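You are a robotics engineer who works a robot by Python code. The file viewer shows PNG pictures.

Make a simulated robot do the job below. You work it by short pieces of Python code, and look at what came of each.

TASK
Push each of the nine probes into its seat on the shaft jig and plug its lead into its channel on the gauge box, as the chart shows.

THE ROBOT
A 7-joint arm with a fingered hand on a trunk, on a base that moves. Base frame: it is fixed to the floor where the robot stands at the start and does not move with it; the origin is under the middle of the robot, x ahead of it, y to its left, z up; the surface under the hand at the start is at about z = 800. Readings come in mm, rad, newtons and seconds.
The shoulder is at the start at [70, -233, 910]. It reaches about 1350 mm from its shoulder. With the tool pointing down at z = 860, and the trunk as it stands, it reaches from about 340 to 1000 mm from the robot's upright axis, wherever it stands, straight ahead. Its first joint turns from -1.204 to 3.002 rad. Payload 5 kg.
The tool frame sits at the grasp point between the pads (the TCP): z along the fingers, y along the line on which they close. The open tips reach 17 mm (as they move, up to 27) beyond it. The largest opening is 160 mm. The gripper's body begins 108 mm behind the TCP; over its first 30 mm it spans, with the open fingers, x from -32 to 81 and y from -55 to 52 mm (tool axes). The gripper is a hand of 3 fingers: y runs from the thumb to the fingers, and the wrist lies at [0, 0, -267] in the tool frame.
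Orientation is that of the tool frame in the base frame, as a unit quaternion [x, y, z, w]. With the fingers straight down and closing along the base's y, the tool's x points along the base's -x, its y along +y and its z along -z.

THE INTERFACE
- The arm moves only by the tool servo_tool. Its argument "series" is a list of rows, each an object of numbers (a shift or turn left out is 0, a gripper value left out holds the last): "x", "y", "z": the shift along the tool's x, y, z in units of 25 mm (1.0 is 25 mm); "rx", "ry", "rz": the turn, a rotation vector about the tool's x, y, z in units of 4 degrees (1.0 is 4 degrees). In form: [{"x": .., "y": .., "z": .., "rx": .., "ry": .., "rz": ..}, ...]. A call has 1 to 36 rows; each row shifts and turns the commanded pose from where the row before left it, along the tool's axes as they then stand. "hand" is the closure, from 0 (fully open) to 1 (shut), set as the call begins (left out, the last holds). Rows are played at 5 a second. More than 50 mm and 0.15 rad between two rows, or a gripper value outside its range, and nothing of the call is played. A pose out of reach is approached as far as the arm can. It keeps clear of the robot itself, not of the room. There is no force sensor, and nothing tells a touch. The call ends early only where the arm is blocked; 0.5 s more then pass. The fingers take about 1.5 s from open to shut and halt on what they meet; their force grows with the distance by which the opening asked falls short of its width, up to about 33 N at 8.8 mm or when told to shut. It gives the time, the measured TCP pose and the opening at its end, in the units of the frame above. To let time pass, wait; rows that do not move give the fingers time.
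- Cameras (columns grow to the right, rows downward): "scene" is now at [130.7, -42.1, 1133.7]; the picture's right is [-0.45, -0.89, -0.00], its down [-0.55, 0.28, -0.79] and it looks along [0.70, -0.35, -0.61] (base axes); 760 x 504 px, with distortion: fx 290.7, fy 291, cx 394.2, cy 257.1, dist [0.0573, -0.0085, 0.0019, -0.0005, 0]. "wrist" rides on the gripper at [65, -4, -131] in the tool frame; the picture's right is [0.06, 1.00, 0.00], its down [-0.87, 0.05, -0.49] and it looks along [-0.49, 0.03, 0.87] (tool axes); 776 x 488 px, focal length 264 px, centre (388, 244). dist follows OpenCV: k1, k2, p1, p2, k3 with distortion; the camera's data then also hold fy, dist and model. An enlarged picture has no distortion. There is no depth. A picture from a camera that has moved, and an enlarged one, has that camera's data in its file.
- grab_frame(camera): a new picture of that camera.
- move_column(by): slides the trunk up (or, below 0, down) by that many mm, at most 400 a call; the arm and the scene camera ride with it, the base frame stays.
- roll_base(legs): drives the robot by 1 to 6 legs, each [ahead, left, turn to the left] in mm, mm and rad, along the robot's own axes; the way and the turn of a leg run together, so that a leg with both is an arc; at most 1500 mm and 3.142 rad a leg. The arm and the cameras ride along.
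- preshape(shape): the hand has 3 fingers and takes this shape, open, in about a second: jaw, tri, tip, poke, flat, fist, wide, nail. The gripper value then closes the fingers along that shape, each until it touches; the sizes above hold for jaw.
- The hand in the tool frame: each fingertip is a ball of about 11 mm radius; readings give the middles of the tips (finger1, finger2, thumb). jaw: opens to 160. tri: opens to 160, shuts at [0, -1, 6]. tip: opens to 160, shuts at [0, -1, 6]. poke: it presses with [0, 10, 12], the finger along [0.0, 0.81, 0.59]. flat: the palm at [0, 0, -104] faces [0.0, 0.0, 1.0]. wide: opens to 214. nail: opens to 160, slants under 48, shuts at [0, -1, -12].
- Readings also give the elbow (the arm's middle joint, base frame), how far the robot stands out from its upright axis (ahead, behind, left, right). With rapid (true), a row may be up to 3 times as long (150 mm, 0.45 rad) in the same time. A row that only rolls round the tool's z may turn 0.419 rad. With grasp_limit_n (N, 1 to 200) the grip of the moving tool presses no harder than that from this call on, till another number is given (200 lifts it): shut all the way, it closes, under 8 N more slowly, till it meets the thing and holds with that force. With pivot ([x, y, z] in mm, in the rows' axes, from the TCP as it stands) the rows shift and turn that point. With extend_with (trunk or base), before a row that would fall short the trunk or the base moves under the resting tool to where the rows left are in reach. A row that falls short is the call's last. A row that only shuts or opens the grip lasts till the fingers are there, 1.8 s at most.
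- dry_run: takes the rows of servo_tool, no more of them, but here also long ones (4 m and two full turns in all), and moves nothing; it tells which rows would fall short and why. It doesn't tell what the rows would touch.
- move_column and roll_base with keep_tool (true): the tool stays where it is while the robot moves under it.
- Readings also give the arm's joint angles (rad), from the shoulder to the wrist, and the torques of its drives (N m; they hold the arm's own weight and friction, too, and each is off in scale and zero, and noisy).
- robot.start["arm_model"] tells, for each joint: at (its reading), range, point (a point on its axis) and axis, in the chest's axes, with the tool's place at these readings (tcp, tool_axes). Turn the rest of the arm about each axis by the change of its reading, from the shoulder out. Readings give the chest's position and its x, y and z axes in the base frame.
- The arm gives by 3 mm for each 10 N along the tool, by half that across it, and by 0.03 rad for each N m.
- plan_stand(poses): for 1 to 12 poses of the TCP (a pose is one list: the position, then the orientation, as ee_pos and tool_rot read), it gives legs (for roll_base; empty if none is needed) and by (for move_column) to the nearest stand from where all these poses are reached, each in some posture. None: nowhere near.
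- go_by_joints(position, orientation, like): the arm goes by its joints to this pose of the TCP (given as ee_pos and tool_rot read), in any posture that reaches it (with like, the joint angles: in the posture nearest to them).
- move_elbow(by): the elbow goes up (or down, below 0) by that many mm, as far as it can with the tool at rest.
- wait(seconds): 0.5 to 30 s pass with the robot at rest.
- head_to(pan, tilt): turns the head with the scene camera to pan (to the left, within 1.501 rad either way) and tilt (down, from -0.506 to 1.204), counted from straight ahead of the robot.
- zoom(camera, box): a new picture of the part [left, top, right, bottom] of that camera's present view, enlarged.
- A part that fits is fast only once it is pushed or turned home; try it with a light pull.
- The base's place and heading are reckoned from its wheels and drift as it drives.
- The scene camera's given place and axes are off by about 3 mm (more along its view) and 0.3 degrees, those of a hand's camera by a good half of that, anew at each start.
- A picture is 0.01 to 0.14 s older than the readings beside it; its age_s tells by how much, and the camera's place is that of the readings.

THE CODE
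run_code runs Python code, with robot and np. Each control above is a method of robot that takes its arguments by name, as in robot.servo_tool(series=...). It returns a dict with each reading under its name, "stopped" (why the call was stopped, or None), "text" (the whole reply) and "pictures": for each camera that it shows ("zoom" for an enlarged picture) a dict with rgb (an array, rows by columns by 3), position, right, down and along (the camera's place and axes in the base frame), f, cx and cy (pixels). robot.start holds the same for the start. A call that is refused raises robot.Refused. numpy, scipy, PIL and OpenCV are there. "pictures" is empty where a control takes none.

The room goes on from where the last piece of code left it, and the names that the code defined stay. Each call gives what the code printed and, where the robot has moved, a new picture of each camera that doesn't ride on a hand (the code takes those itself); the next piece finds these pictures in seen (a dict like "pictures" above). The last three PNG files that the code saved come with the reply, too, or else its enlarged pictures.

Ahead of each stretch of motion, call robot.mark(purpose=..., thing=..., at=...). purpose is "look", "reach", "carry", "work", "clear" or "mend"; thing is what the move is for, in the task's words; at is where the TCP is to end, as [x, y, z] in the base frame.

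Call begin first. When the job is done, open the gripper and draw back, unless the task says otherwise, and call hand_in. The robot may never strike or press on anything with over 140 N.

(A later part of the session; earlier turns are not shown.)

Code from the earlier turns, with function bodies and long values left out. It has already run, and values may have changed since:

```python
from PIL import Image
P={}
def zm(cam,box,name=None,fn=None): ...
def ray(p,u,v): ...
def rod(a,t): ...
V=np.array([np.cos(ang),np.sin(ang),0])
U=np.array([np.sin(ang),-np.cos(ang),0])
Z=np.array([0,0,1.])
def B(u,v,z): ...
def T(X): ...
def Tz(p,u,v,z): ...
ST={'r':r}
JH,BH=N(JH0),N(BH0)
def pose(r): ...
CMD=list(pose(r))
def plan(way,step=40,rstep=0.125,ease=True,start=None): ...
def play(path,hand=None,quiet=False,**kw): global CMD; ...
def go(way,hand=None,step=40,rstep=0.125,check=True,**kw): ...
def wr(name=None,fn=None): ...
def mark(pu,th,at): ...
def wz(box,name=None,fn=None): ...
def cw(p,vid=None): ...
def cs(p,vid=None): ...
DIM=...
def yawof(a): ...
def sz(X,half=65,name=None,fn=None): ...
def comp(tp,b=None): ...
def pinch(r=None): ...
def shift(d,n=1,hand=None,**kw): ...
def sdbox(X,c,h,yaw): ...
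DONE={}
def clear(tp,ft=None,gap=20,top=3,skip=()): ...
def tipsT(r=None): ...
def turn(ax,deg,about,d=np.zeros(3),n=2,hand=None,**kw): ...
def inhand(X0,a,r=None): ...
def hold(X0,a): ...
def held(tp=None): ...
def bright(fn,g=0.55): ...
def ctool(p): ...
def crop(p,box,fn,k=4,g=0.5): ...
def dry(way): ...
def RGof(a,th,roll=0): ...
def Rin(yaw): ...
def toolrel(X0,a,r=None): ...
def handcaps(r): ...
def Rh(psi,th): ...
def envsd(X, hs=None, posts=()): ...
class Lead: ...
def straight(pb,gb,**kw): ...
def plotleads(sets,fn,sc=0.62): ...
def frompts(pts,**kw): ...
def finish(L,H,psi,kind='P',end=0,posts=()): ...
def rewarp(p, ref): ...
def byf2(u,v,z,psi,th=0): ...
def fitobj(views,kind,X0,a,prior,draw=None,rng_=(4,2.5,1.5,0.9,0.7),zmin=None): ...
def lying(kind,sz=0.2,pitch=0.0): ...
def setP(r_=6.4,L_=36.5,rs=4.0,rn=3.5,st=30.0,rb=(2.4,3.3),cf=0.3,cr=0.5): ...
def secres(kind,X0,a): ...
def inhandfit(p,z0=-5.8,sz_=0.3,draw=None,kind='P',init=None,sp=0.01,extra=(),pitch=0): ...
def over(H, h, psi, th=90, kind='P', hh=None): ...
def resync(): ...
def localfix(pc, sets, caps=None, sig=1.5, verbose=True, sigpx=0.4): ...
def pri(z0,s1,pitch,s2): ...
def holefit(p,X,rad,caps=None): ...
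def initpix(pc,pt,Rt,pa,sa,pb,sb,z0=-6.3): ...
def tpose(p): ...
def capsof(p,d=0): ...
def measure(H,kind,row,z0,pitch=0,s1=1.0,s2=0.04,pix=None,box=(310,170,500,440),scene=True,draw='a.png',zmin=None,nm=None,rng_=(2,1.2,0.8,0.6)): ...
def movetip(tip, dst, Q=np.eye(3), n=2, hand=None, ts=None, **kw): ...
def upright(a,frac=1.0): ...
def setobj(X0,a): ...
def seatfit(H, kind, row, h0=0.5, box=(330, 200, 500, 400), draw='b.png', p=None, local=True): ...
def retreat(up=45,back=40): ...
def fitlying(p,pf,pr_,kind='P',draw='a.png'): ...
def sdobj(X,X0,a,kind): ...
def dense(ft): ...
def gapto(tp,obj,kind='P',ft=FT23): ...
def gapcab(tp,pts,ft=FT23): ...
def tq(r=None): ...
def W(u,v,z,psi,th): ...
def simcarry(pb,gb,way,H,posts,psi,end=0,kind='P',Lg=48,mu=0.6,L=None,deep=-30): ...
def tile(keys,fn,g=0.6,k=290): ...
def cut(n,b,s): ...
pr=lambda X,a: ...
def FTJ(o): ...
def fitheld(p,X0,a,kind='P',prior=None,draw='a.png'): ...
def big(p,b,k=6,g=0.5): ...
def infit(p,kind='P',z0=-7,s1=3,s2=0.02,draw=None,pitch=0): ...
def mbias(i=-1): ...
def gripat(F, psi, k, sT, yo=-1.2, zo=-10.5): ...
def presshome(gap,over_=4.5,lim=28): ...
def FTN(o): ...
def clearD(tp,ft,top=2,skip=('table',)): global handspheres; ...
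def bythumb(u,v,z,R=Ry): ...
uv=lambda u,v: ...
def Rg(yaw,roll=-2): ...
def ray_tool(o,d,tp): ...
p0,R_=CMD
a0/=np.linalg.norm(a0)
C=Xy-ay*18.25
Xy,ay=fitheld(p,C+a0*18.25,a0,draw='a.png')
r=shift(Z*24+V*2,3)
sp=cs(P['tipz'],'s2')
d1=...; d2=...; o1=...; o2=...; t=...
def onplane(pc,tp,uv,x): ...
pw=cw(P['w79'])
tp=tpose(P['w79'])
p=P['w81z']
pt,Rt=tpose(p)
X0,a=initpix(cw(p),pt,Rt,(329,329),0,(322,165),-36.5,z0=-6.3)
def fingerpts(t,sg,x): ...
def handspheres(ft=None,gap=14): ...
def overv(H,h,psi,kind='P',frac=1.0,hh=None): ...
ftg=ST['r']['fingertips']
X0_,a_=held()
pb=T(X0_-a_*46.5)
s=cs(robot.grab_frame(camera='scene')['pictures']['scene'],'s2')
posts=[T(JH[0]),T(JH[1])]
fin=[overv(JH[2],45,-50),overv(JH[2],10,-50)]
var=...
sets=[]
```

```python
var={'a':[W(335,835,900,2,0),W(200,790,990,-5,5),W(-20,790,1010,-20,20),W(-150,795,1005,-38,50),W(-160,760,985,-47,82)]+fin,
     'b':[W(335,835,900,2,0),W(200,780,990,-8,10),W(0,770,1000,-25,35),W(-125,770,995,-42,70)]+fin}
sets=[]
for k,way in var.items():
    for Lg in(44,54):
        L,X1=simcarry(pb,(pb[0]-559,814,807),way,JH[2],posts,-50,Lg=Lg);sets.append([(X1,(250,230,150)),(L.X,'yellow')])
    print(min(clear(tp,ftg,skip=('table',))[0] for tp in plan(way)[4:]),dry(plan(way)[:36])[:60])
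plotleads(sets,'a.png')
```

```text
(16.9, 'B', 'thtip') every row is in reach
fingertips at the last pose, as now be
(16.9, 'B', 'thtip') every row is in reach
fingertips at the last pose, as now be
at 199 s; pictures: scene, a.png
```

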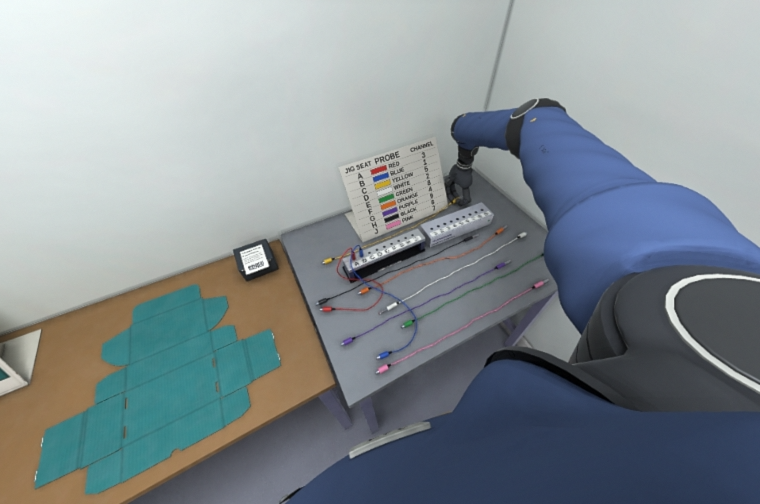

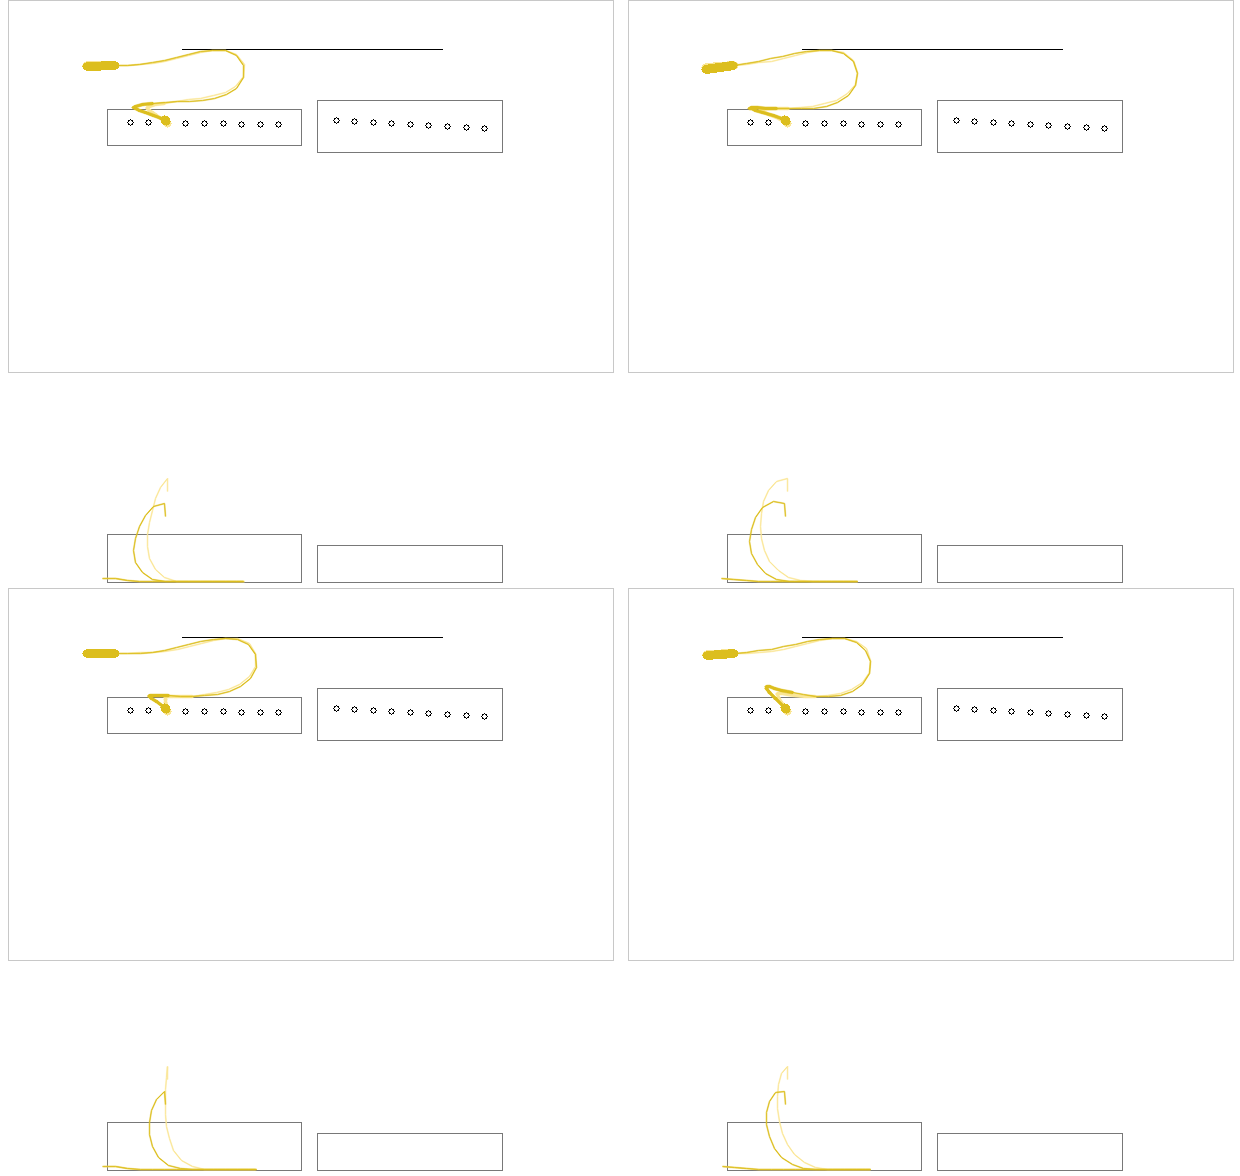

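```python
way=var['a'];way[0]=W(338,832,900,2,0);path=plan(way);cl=[clearD(tp,ftg,top=1)[0] for tp in path];print(cl[:8],min(cl))
assert min(cl)[0]>4
r=go(way);print(r['fingertips'])
H=JH[2]
if r['opening']>2:
    X1,a1=measure(H,'P',JH[2:7],-6.3,pitch=-0.09,nm='w83')
p=wr('w83f','w.png')
```

```text
[(4.5, 'chart', 'f1k2'), (7.5, 'chart', 'f1k2'), (23.1, 'chart', 'f1k2'), (41.7, 'chart', 'f1k2'), (64.4, 'chart', 'f2k2'), (84.4, 'chart', 'f2k2'), (96.9, 'chart', 'f1k2'), (101.1, 'chart', 'f1k2')] (4.5, 'chart', 'f1k2')
t 205.9 T [-145.2  730.5  938.5] err [-2.7  3.  -1.9] erot [ 0.06  0.15 -0.11] open 4.2 q [0.65, 1.03, -1.64, 1.64, 0.83, 0.31, 2.76] trunk 60.0
[[15.2, 8.8, -12.7], [-15.1, 11.9, -12.1], [0.5, -15.7, -13.6]]
holes 2 cam shift [-1.15 -0.59  0.3 ] res px 0.04 rad [4.7  4.42]
holes 2 cam shift [-0.02  0.03 -0.02] res px 0.1 rad [4.06 4.18]
(74, 0.89) tool [-18.86  -0.22  -7.61] [-0.99  0.09 -0.1 ] tip-hole [-2.36  1.71  9.13] axis [-0.01 -0.01 -1.  ] {'ring0': -0.2, 'ring1': 0.17, 'ring2': 0.08, 'sec0': -0.16, 'sec1': -0.25, 'sec2': -0.1, 'sec3': 0.09}
(115, 0.9) tool [-18.98  -0.22  -7.4 ] [-0.99  0.09 -0.1 ] tip-hole [-2.57  1.89  9.04] axis [-0.01 -0.01 -1.  ] {'ring0': -0.17, 'ring1': 0.13, 'ring2': 0.2, 'sec0': -0.17, 'sec1': -0.24, 'sec2': -0.11, 'sec3': 0.15}
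at 206 s; pictures: scene, a.png, w.png
```

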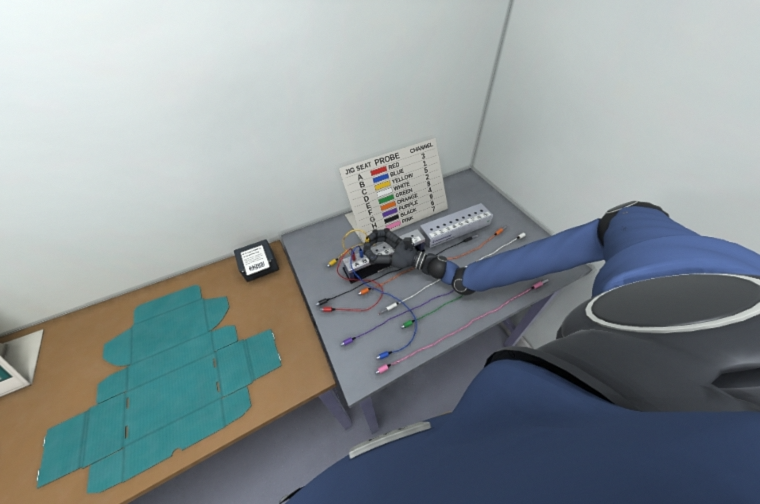

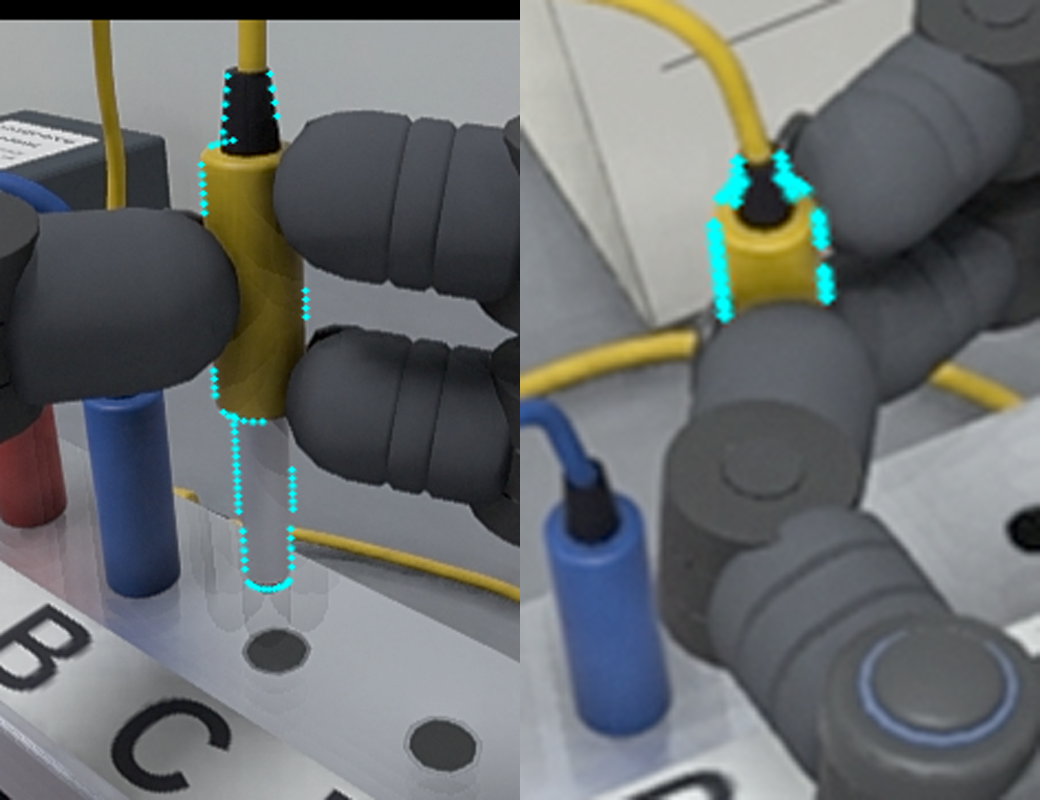

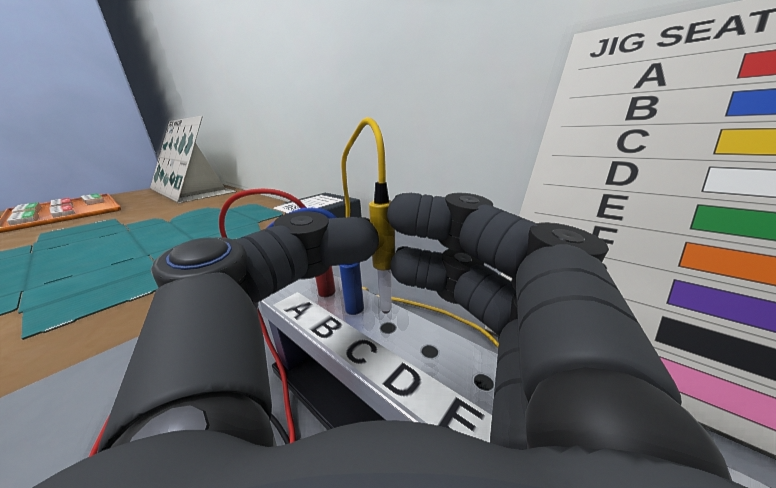

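```python
tip=X1+a1*32.7;Q=rod(V,np.radians(-2.2))@upright(a1,1.0)
r=movetip(tip,H+Z*2.5,Q,n=2)
X1,a1=measure(H,'P',JH[3:7],-6.3,pitch=-0.09,nm='w84')
tip=X1+a1*32.7;h0=tip[2]-H[2]
for dd in(12,14,15): print(dd,clearD((ST['tp'][0]+a1*(h0+dd),ST['tp'][1]),r['fingertips'],top=2))
```

```text
t 206.7 T [-142.8  728.   933.9] err [-0.4  2.9  0.1] erot [ 0.14  0.48 -0.1 ] open 4.2 q [0.66, 1.03, -1.64, 1.64, 0.82, 0.3, 2.72] trunk 60.0
holes 1 cam shift [-1.28 -0.38  0.27] res px 0.01 rad [4.38]
holes 2 cam shift [-0.03  0.07  0.02] res px 0.07 rad [4.08 4.25]
(72, 0.93) tool [-18.78  -0.29  -7.31] [-0.99  0.09 -0.07] tip-hole [-1.67  1.16  2.83] axis [ 0.02  0.02 -1.  ] {'ring0': -0.02, 'ring2': -0.06, 'sec0': -0.15, 'sec1': -0.22, 'sec2': -0.03, 'sec3': 0.11}
(114, 0.84) tool [-18.56  -0.29  -7.56] [-0.99  0.09 -0.08] tip-hole [-1.4   0.85  3.03] axis [ 0.03  0.01 -1.  ] {'ring0': 0.04, 'ring2': -0.17, 'sec0': -0.17, 'sec1': -0.24, 'sec2': -0.04, 'sec3': 0.08}
12 [(2.1, 'jig', 'f2p'), (8.6, 'B', 'thtip')]
14 [(0.1, 'jig', 'f2p'), (8.4, 'B', 'thtip')]
15 [(-0.9, 'jig', 'f2p'), (8.3, 'B', 'thtip')]
at 207 s; pictures: scene, a.png
```

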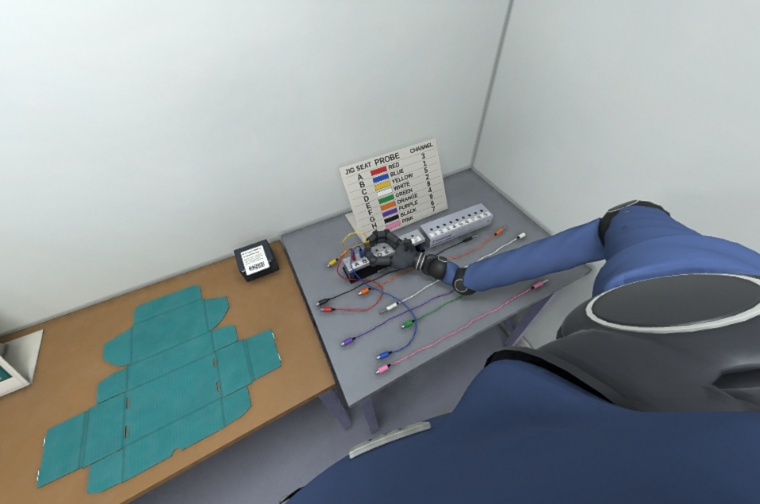

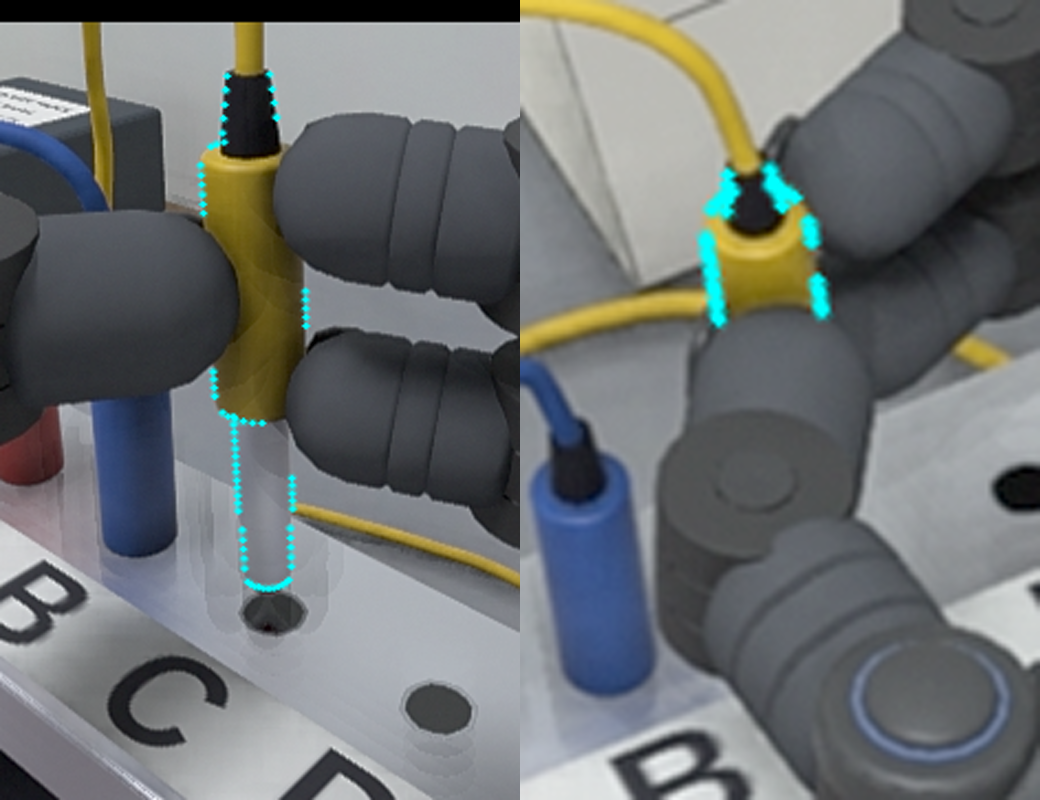

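```python
mark('work','push yellow probe into seat C',H+Z*18)
p0,R_=CMD;d=U*1.0-V*0.6;bm=mbias(-1);print(tq());av=-Z+U*0.02
r=play([(p0+d+av*z_,R_) for z_ in(1,h0+3,h0+8,h0+12,h0+15)],hand=1.0,grasp_limit_n=15);print(tq(),r['fingertips'])
X1,a1=measure(H,'P',JH[3:7],-6.3,pitch=-0.09,nm='w85')
```

```text
[23.5  24.28 13.06  6.23  3.46  1.03 -0.31]
t 208.0 T [-142.6  726.6  917.6] err [-1.6  2.2  1.8] erot [ 0.18  0.4  -0.03] open 3.9 q [0.64, 1.01, -1.64, 1.6, 0.83, 0.32, 2.73] trunk 60.0
[22.5  24.82 10.95  5.43  2.2   0.61 -0.33] [[15.2, 8.8, -12.7], [-15.1, 11.9, -12.1], [0.5, -15.7, -13.6]]
holes 1 cam shift [-0.6   0.39  0.76] res px 0.01 rad [4.37]
holes 2 cam shift [-0.13 -0.   -0.07] res px 0.06 rad [4.26 4.2 ]
(52, 0.94) tool [-18.58  -0.51  -7.4 ] [-0.99  0.08 -0.08] tip-hole [  0.39  -0.45 -12.56] axis [ 0.02  0.01 -1.  ] {'ring0': -0.03, 'sec0': -0.17, 'sec1': -0.11, 'sec3': 0.1}
(95, 0.84) tool [-18.85  -0.49  -7.11] [-0.99  0.08 -0.09] tip-hole [  0.4   -0.42 -12.81] axis [ 0.03  0.   -1.  ] {'ring0': -0.06, 'ring1': 0.14, 'sec0': -0.13, 'sec1': -0.1, 'sec3': 0.13}
at 208 s; pictures: scene, a.png
```

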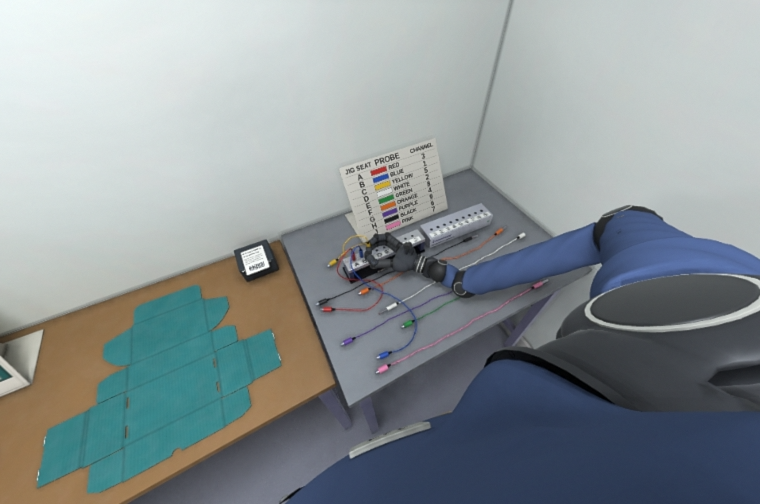

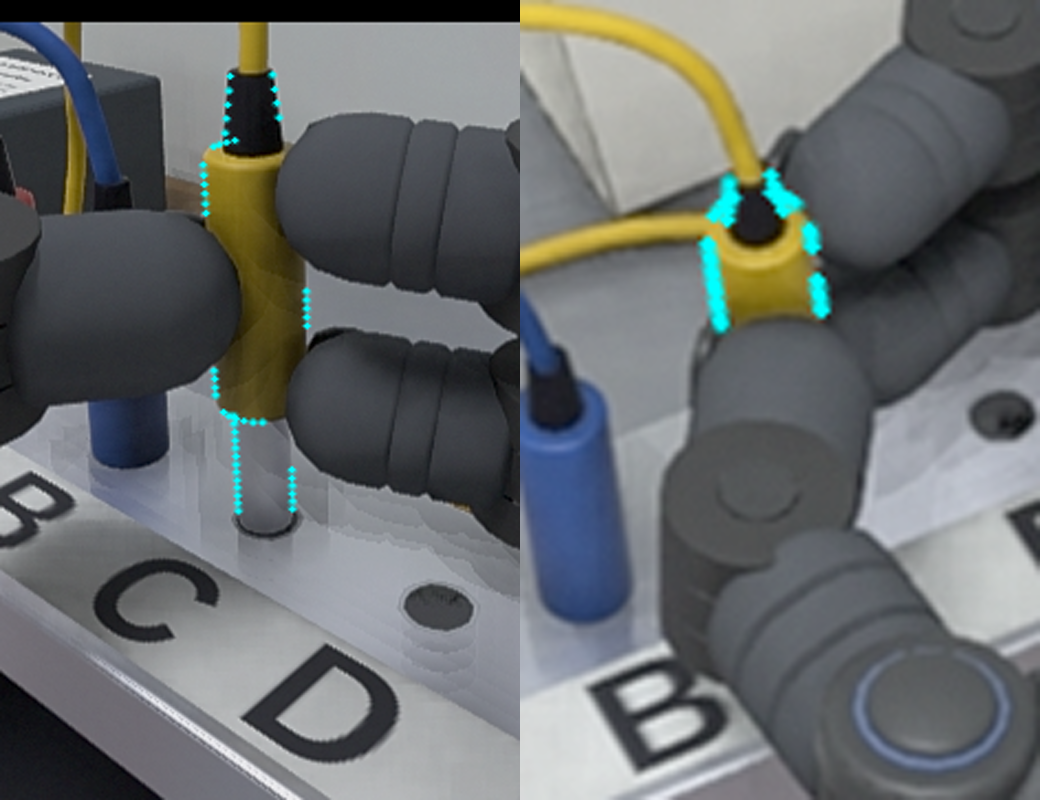

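```python
r=shift(-Z*2.2,1);print(tq())
X1,a1=seatfit(H,'P',JH[3:7],h0=18.5,draw=None)
def slideup(F,psi,bm,k=8,sT=27.6,relief=3.5,op=19.5):
    tg=gripat(F,psi,k,sT);tc=comp(tg,bm);p0,R_=CMD;print('slide',T(tc[0]-p0).round(1),clearD(tg,FTN(op)))
    path=[(p0+Z*relief,R_)]*2+plan([tc],step=7,rstep=0.08,ease=False,start=(p0+Z*relief,R_))
    r=play(path,hand=1-op/160,grasp_limit_n=200);return r
r=slideup(H+Z*(X1[2]-H[2]),-47,bm)
ST['h']=(lambda tp:(tp[1].T@(X1-tp[0]),tp[1].T@-Z))(pose(r))
def standfit(H,kind,row,gap,box=(320,170,510,400),draw='b.png',tilt=0.06):
    p=wz(box);pc,dw=localfix(cw(p),[(row,4.4 if kind=='P' else 5.65)],capsof(p),sig=1.5);caps=capsof(p,dw);pt,Rt=tpose(p);pt=pt+dw
    sp=sz(H+Z*10,63);sl,ds=localfix(cs(sp,'s2'),[(row,4.25 if kind=='P' else 5.5)],caps,sig=0.5,verbose=False)
    pr=lambda X,a:np.r_[(X-a*(X[2]-H[2])/a[2]-H)[:2]/0.2,a[:2]/tilt]
    X1,a1,q=fitobj([(pc,caps),(sl,caps)],kind,H+Z*gap,-Z,pr,draw,rng_=(2.5,1.5,0.9,0.6),zmin=H[2]-0.3);ST['tp']=(pt,Rt)
    c=Rt.T@(X1-pt);al=Rt.T@a1;m=c-al*c[0]/al[0];print('gap',T(X1-H).round(2),'axis',T(a1).round(3),q,'in tool at x=0',m.round(1),'sT',round(float(c[0]/al[0]),1),al.round(3));return X1,a1
X1,a1=standfit(H,'P',JH[3:7],X1[2]-H[2])
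```

```text
t 208.6 T [-141.3  727.6  913.2] err [-0.3  3.2 -0.4] erot [-0.    0.39 -0.1 ] open 3.6 q [0.65, 1.01, -1.66, 1.6, 0.84, 0.32, 2.73] trunk 60.0
[21.44 24.01 10.43  5.51  1.98  0.65 -0.19]
holes 1 cam shift [-0.63  0.93  1.38] res px 0.06 rad [4.4]
gap [-0.14 -0.13 17.03] [ 0.01  0.   -1.  ] (38, 0.74) {'ring0': -0.0, 'sec0': -0.06, 'sec1': -0.01}
slide [-2.5  3.1 10.3] [(5.8, 'B', 'thtip'), (21.6, 'jig', 'f2tip')]
t 210.0 T [-144.6  730.6  924.6] err [-1.1  3.1  0.7] erot [0.41 0.12 0.04] open 18.6 q [0.72, 1.05, -1.7, 1.64, 0.73, 0.31, 2.53] trunk 60.0
holes 2 cam shift [-1.41 -0.56  0.75] res px 0.52 rad [4.32 4.27]
gap [-0.69 -0.15 16.57] axis [ 0.03  0.   -1.  ] (155, 0.87) in tool at x=0 [ 0.  -2.5 -8.2] sT 28.2 [-0.99 -0.12 -0.02]
at 210 s; pictures: scene, b.png
```

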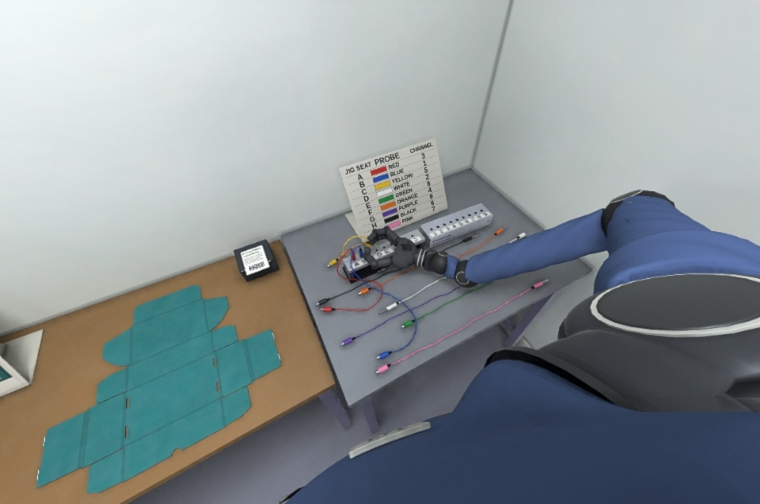

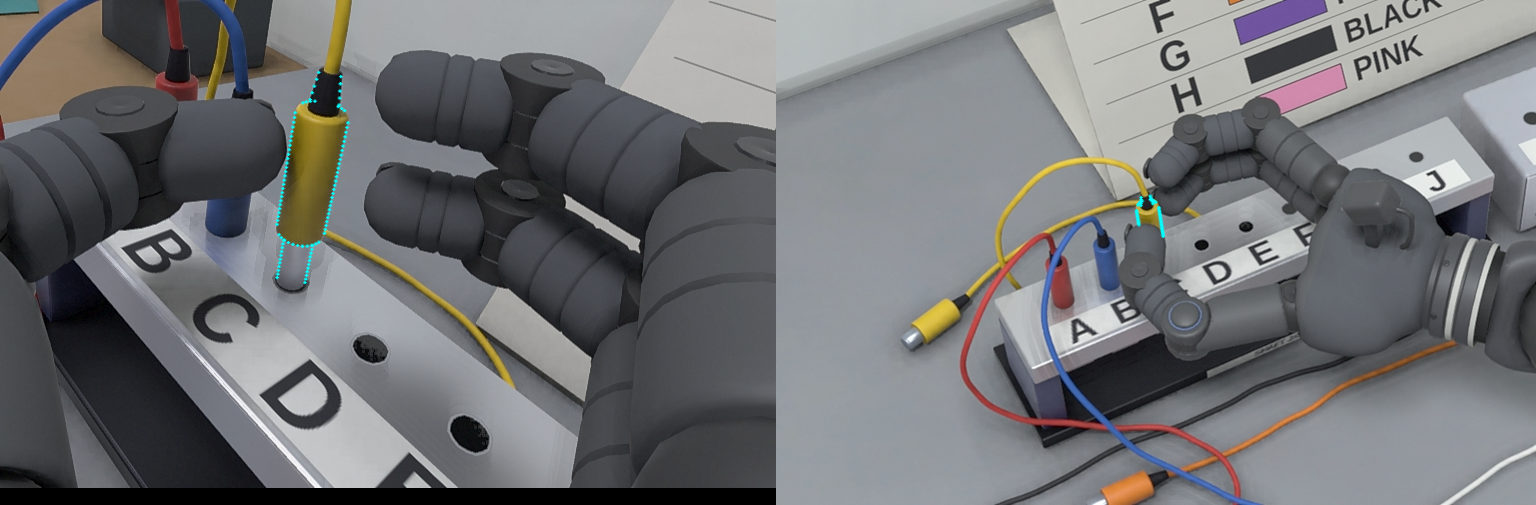

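```python
def presshome(gap,over_=6.3,lim=28,d=np.zeros(3)):
    p0,R_=CMD;p0=p0+d;n=int(np.ceil((gap+over_)/4.6))
    r=play([(p0,R_)]*3+[(p0-Z*(gap+over_)*(i+1)/n,R_) for i in range(n)]+[(p0-Z*(gap+over_),R_)],hand=1.0,grasp_limit_n=lim);print(tq(),r['fingertips']);return r
print(tq());r=presshome(16.6,d=CMD[1][:,2]*1.2)
X1,a1=seatfit(H,'P',JH[3:7],h0=0.3,box=(330,200,500,400))
def foot(name=None):
    p=wz((340,245,430,320),name);Image.fromarray(np.clip((p['rgb']/255.)**0.6*280,0,255).astype(np.uint8)).save('a.png')
foot('w86b')
```

```text
[23.83 24.51 13.28  5.23  3.42  0.95 -0.26]
t 212.0 T [-145.1  730.4  905.3] err [-0.7  2.   4.3] erot [0.21 0.29 0.1 ] open 4.2 q [0.72, 1.02, -1.71, 1.6, 0.75, 0.33, 2.54] trunk 60.0
[20.3  22.3   8.92  2.38  0.67 -0.31 -0.32] [[15.4, 10.7, -11.7], [-14.9, 10.5, -12.2], [-0.3, -16.2, -14.5]]
holes 2 cam shift [-1.32  1.2   0.75] res px 0.1 rad [4.27 4.42]
gap [0.02 0.02 1.13] [ 0.  0. -1.] (39, 0.77) {'ring0': 0.12, 'sec0': -0.14}
at 212 s; pictures: scene, b.png, a.png
```

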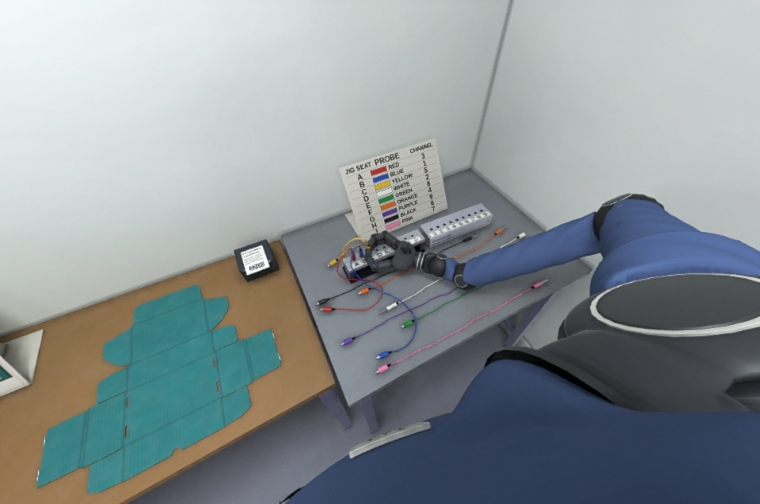

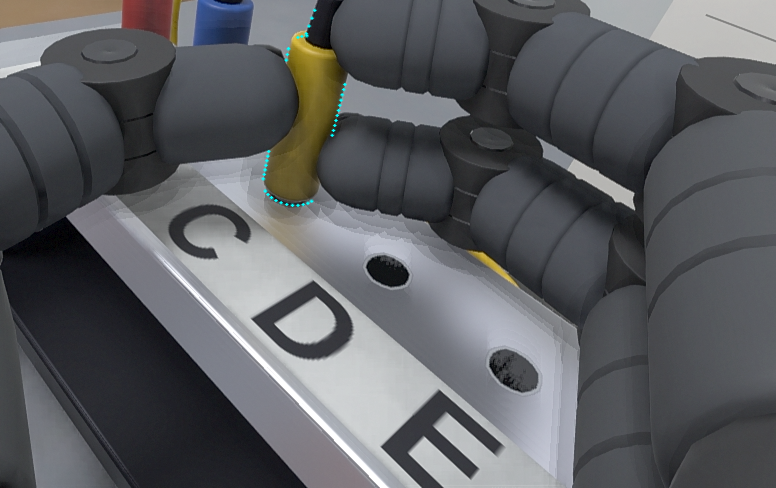

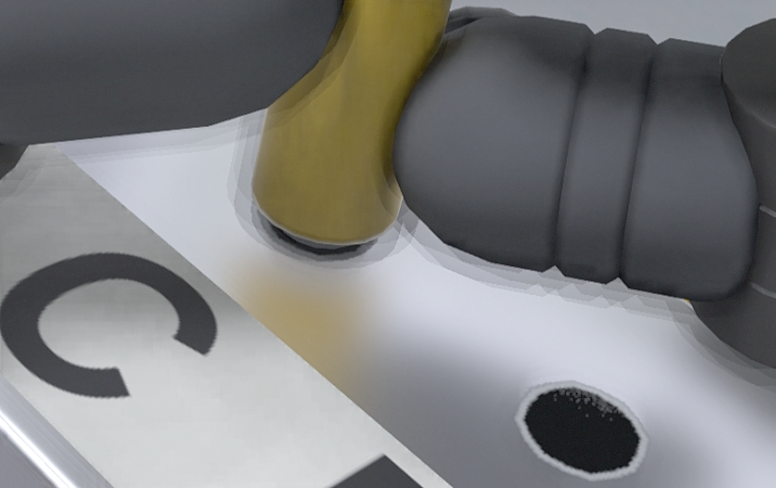

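```python
p0,R_=CMD;r=play([(p0,R_),(p0-Z*1.8,R_),(p0-Z*3.6,R_),(p0-Z*3.6,R_)],hand=1.0,grasp_limit_n=200);print(tq(),r['fingertips'])
X1,a1=seatfit(H,'P',JH[3:7],h0=0.3,box=(330,200,500,400));foot('w87b')
```

```text
t 212.8 T [-145.3  731.5  902.3] err [-0.9  3.1  4.9] erot [ 0.22  0.3  -0.06] open 3.9 q [0.71, 1.02, -1.71, 1.59, 0.75, 0.33, 2.55] trunk 60.0
[18.07 21.77  6.    0.69 -1.09 -0.72 -0.29] [[15.4, 10.7, -11.7], [-14.9, 10.5, -12.2], [-0.3, -16.2, -14.5]]
holes 2 cam shift [-1.87  0.98  0.75] res px 0.12 rad [4.25 4.4 ]
gap [-0.03 -0.03 -0.36] [ 0.  0. -1.] (36, 0.92) {'ring0': 0.05, 'sec0': -0.16}
at 213 s; pictures: scene, b.png, a.png
```

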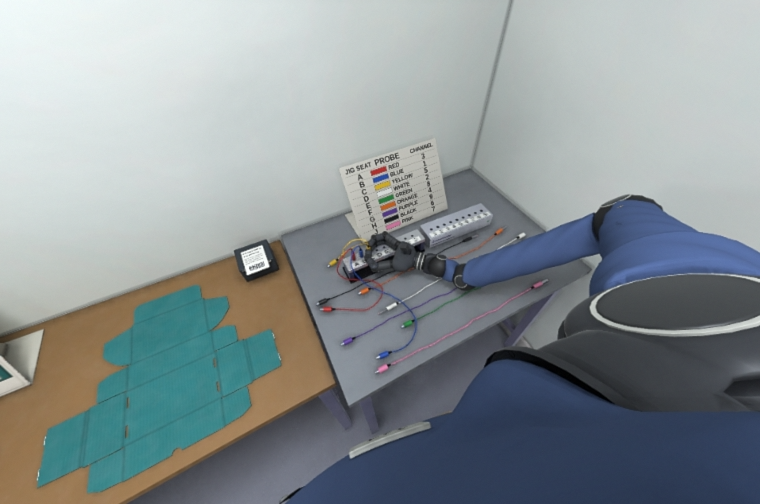

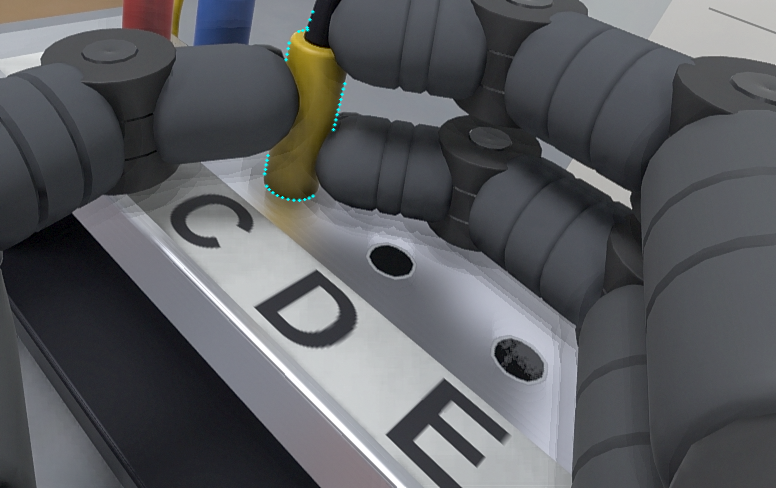

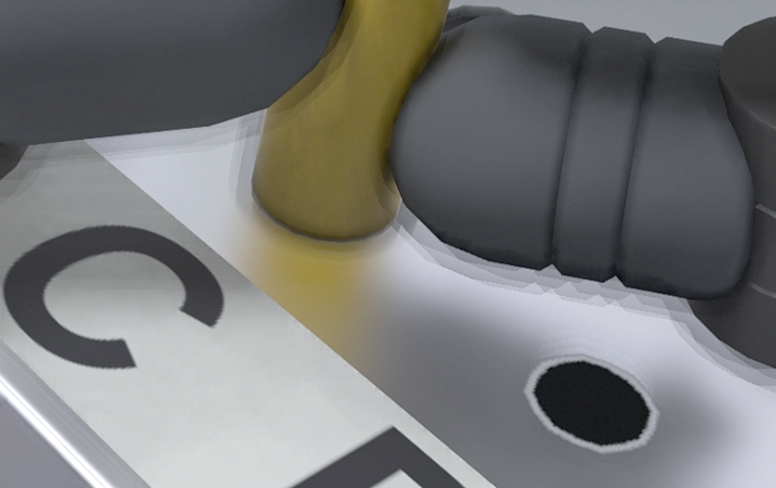

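```python
r=shift(Z*7.5,2,hand=1.0,grasp_limit_n=14);print(tq(),r['fingertips'])
X1,a1=seatfit(H,'P',JH[3:7],h0=0.0,box=(330,200,500,400),draw=None)
DONE['C']=(JH[2].copy(),'P')
p=zm('scene',[310,240,470,380],'s88','s.png')
```

```text
t 213.8 T [-145.7  729.6  902.7] err [-1.4  1.1 -2.2] erot [0.23 0.11 0.1 ] open 3.2 q [0.71, 1.02, -1.71, 1.6, 0.75, 0.32, 2.54] trunk 60.0
[27.57 21.36 16.21  8.8   5.05  2.15 -0.27] [[15.1, 11.5, -10.5], [-15.1, 9.6, -10.5], [0.6, -17.5, -12.9]]
holes 2 cam shift [-0.32 -0.1   0.22] res px 0.02 rad [4.3  4.44]
gap [-0.06 -0.05 -0.34] [ 0.01  0.01 -1.  ] (41, 0.9) {'ring0': 0.03, 'sec0': -0.13}
at 214 s; pictures: scene, s.png
```

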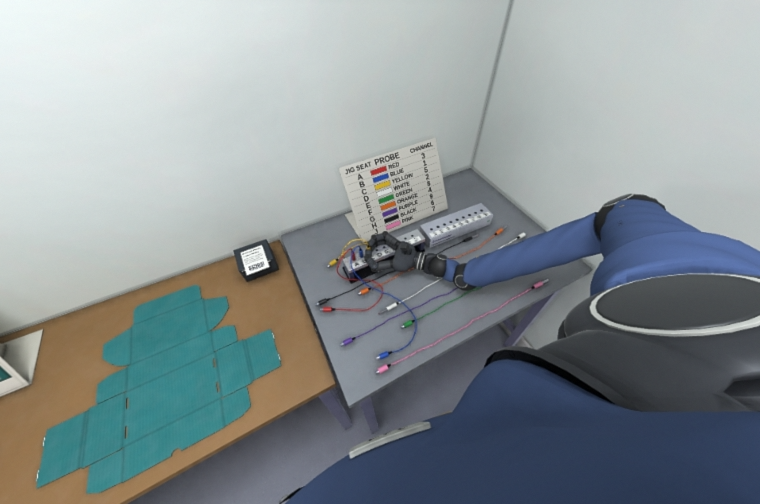

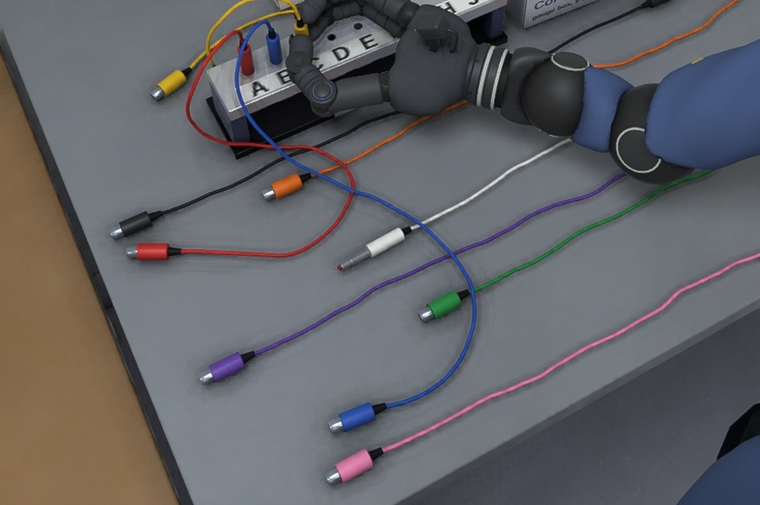

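```python
s=cs(P['s88'],'s2');f=lambda uv,z=802.3:Tz(s,*uv,z)[:2].round(0).tolist()
blue=[f(u,805) for u in[(310,170),(350,188),(380,202),(405,214),(425,227),(450,252),(470,280),(474,320),(455,368),(420,395),(388,405)]];print(blue)
print('white',f((369,250),806.8),f((402,234),806.8),'purple',[f(u) for u in[(330,315),(378,286),(440,261)]],'green plug',f((432,311),808),f((460,297),808),'blue plug',f((343,422),808),f((374,410),808))
Cw=B(-155,528,800);ay_=-U
for y_ in(180,186): print(gapcab((Cw,Rg(y_)),blue,FTN(22)))
hsave=ST['h'];ST['h']=(np.array([-19.,-1,-6.6]),np.array([-1.,0,0]))
csave=list(CMD);CMD=[Cw+Z*24,Rh(180,0)]
posts=[T(JH[i]) for i in range(3)]
fin=[overv(JH[3],45,-46),overv(JH[3],10,-46)]
var={'a':[W(-235,525,860,168,0),W(-330,525,980,125,0),W(-335,560,1110,70,0),W(-260,610,1090,10,10),W(-175,675,1005,-35,55)]+fin,
     'b':[W(-250,525,850,168,0),W(-370,525,940,125,0),W(-385,560,1040,70,0),W(-290,620,1040,10,10),W(-180,680,1000,-35,55)]+fin}
sets=[]
for k,way in var.items():
    L,X1=simcarry(T(CMD[0])+[27.5,0,6.6],(T(CMD[0])[0]+27.5+559,553,807),way,JH[3],posts,-46);sets.append([(np.c_[blue,np.full(len(blue),803)],'blue'),(X1,(220,220,220)),(L.X,(120,120,120))]);print(L.X[-2].round(),len(plan(way)))
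CMD=csave;plotleads(sets,'a.png')
```

```text
[[-181.0, 635.0], [-156.0, 597.0], [-138.0, 569.0], [-124.0, 546.0], [-114.0, 524.0], [-107.0, 490.0], [-105.0, 456.0], [-123.0, 421.0], [-161.0, 391.0], [-199.0, 385.0], [-227.0, 391.0]]
white [-172.0, 528.0] [-137.0, 527.0] purple [[-233.0, 489.0], [-182.0, 493.0], [-119.0, 487.0]] green plug [-152.0, 446.0] [-123.0, 445.0] blue plug [-268.0, 395.0] [-240.0, 392.0]
(7.8, 'thk1')
(10.2, 'thk1')
[ 37. 528. 806.] 42
[ 44. 529. 806.] 42
at 214 s; pictures: a.png
```

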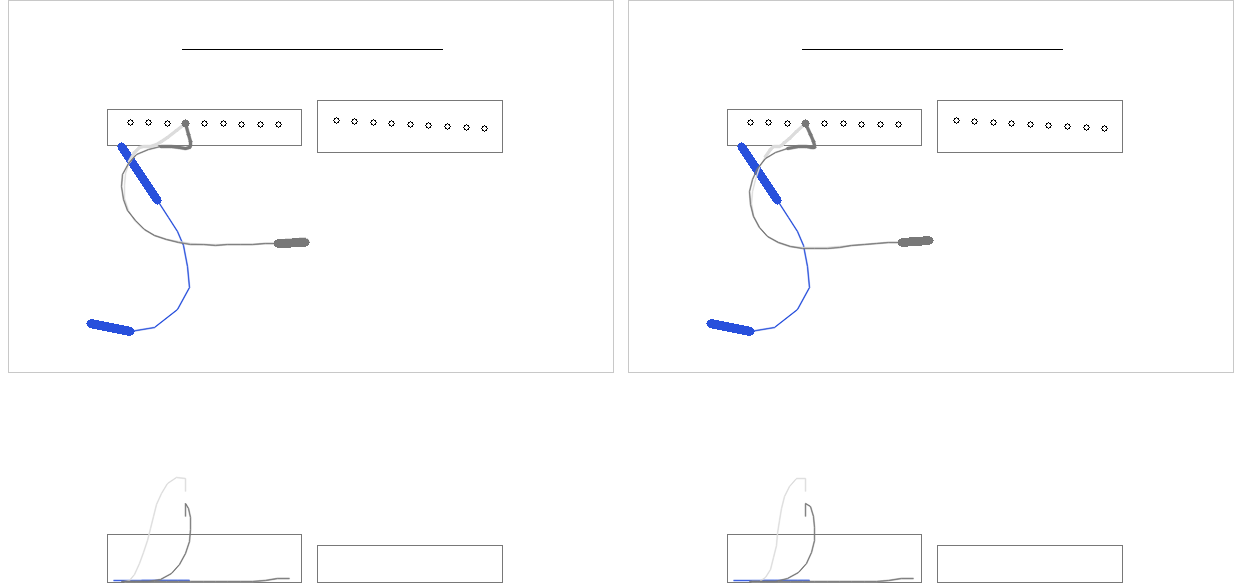

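```python
csave=list(CMD);CMD=[Cw+Z*24,Rh(180,0)]
var={'a':[W(-220,525,860,165,0),W(-275,535,940,120,0),W(-280,570,1020,65,0),W(-230,630,1020,5,10),W(-170,690,1000,-35,55)]+fin,
     'b':[W(-220,525,860,160,0),W(-270,540,920,110,0),W(-270,590,980,50,0),W(-230,650,1005,-5,12),W(-165,705,1000,-36,55)]+fin,
     'c':[W(-210,525,865,160,0),W(-235,535,970,110,0),W(-225,570,1080,50,0),W(-200,640,1080,-5,12),W(-160,700,1010,-36,55)]+fin,
     'd':[W(-220,525,860,160,0),W(-260,550,920,110,0),W(-255,620,1000,50,0),W(-215,690,1030,-5,12),W(-160,720,1005,-36,55)]+fin}
sets=[]
for k,way in var.items():
    L,X1=simcarry(T(CMD[0])+[27.5,0,6.6],(T(CMD[0])[0]+27.5+559,553,807),way,JH[3],posts,-46);sets.append([(np.c_[blue,np.full(len(blue),803)],'blue'),(X1,(220,220,220)),(L.X,(120,120,120))]);print(L.X[-2].round(),len(plan(way)))
CMD=csave;plotleads(sets,'a.png')
```

```text
[157. 536. 806.] 41
[174. 538. 806.] 42
[154. 536. 806.] 42
[164. 542. 806.] 42
at 214 s; pictures: a.png
```

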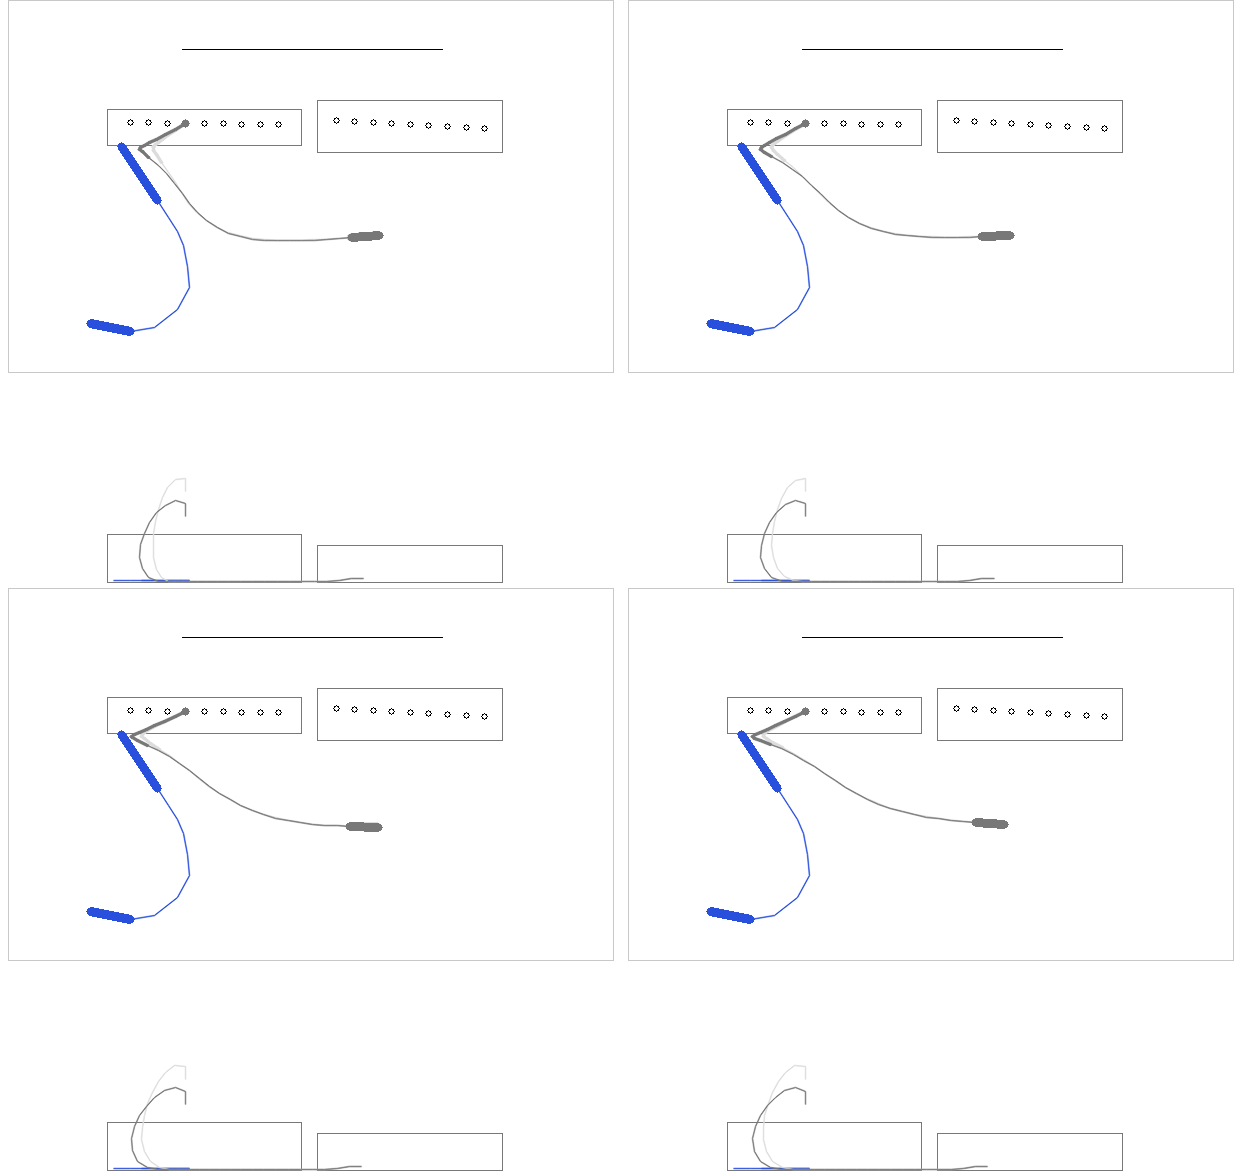

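```python
def release(thing):
    w=retreat();mark('clear',thing,w[-1][0]);return play(w,hand=1-23/160,grasp_limit_n=200)
r=release('yellow probe')
way=[W(-100,655,962,-38,72),W(-110,595,980,15,28),W(-135,552,950,95,5),W(-153,529,885,165,0),(B(-154,527,828),Rg(184))]
path=plan(way,rstep=0.14);print(len(path),min(clearD(tp,FTN(23))[0] for tp in path))
mark('reach','white probe',B(-155,527,800))
r=go(way,rstep=0.14);print(r['fingertips'],tq())
p=wz((290,130,520,330),'w89z','w.png')
Xw,aw=fitheld(p,B(-172.5,528,806.75),-U,draw='a.png');print(T(Xw),yawof(aw))
```

```text
t 215.3 T [-119.1  701.5  924.4] err [-2.   2.2 -0.5] erot [ 0.02  0.18 -0.25] open 22.8 q [0.7, 1.1, -1.7, 1.67, 0.75, 0.34, 2.53] trunk 60.0
35 (29.9, 'jig', 'f2tip')
t 222.7 T [-157.5  530.   828.7] err [-3.5  3.   0.7] erot [-0.01  0.22  0.21] open 22.8 q [1.48, 0.78, -2.2, 2.01, -0.97, -0.3, -0.5] trunk 60.0
[[15.0, 22.8, -11.7], [-15.6, 22.1, -11.6], [-0.3, -23.9, -13.4]] [35.45  0.74 12.86  3.3   0.06  0.19 -0.27]
centre in tool [ 1.26  1.08 21.84] [-1.   -0.02  0.01] tcp [-157.7  528.9  828.6] (128, 0.93) {'ring0': 0.17, 'ring1': -0.29, 'ring2': -0.06, 'sec0': 0.02, 'sec1': -0.02, 'sec2': 0.01, 'sec3': -0.01}
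[-174.62  526.25  806.78] -177.223680372834
at 223 s; pictures: scene, w.png, a.png
```

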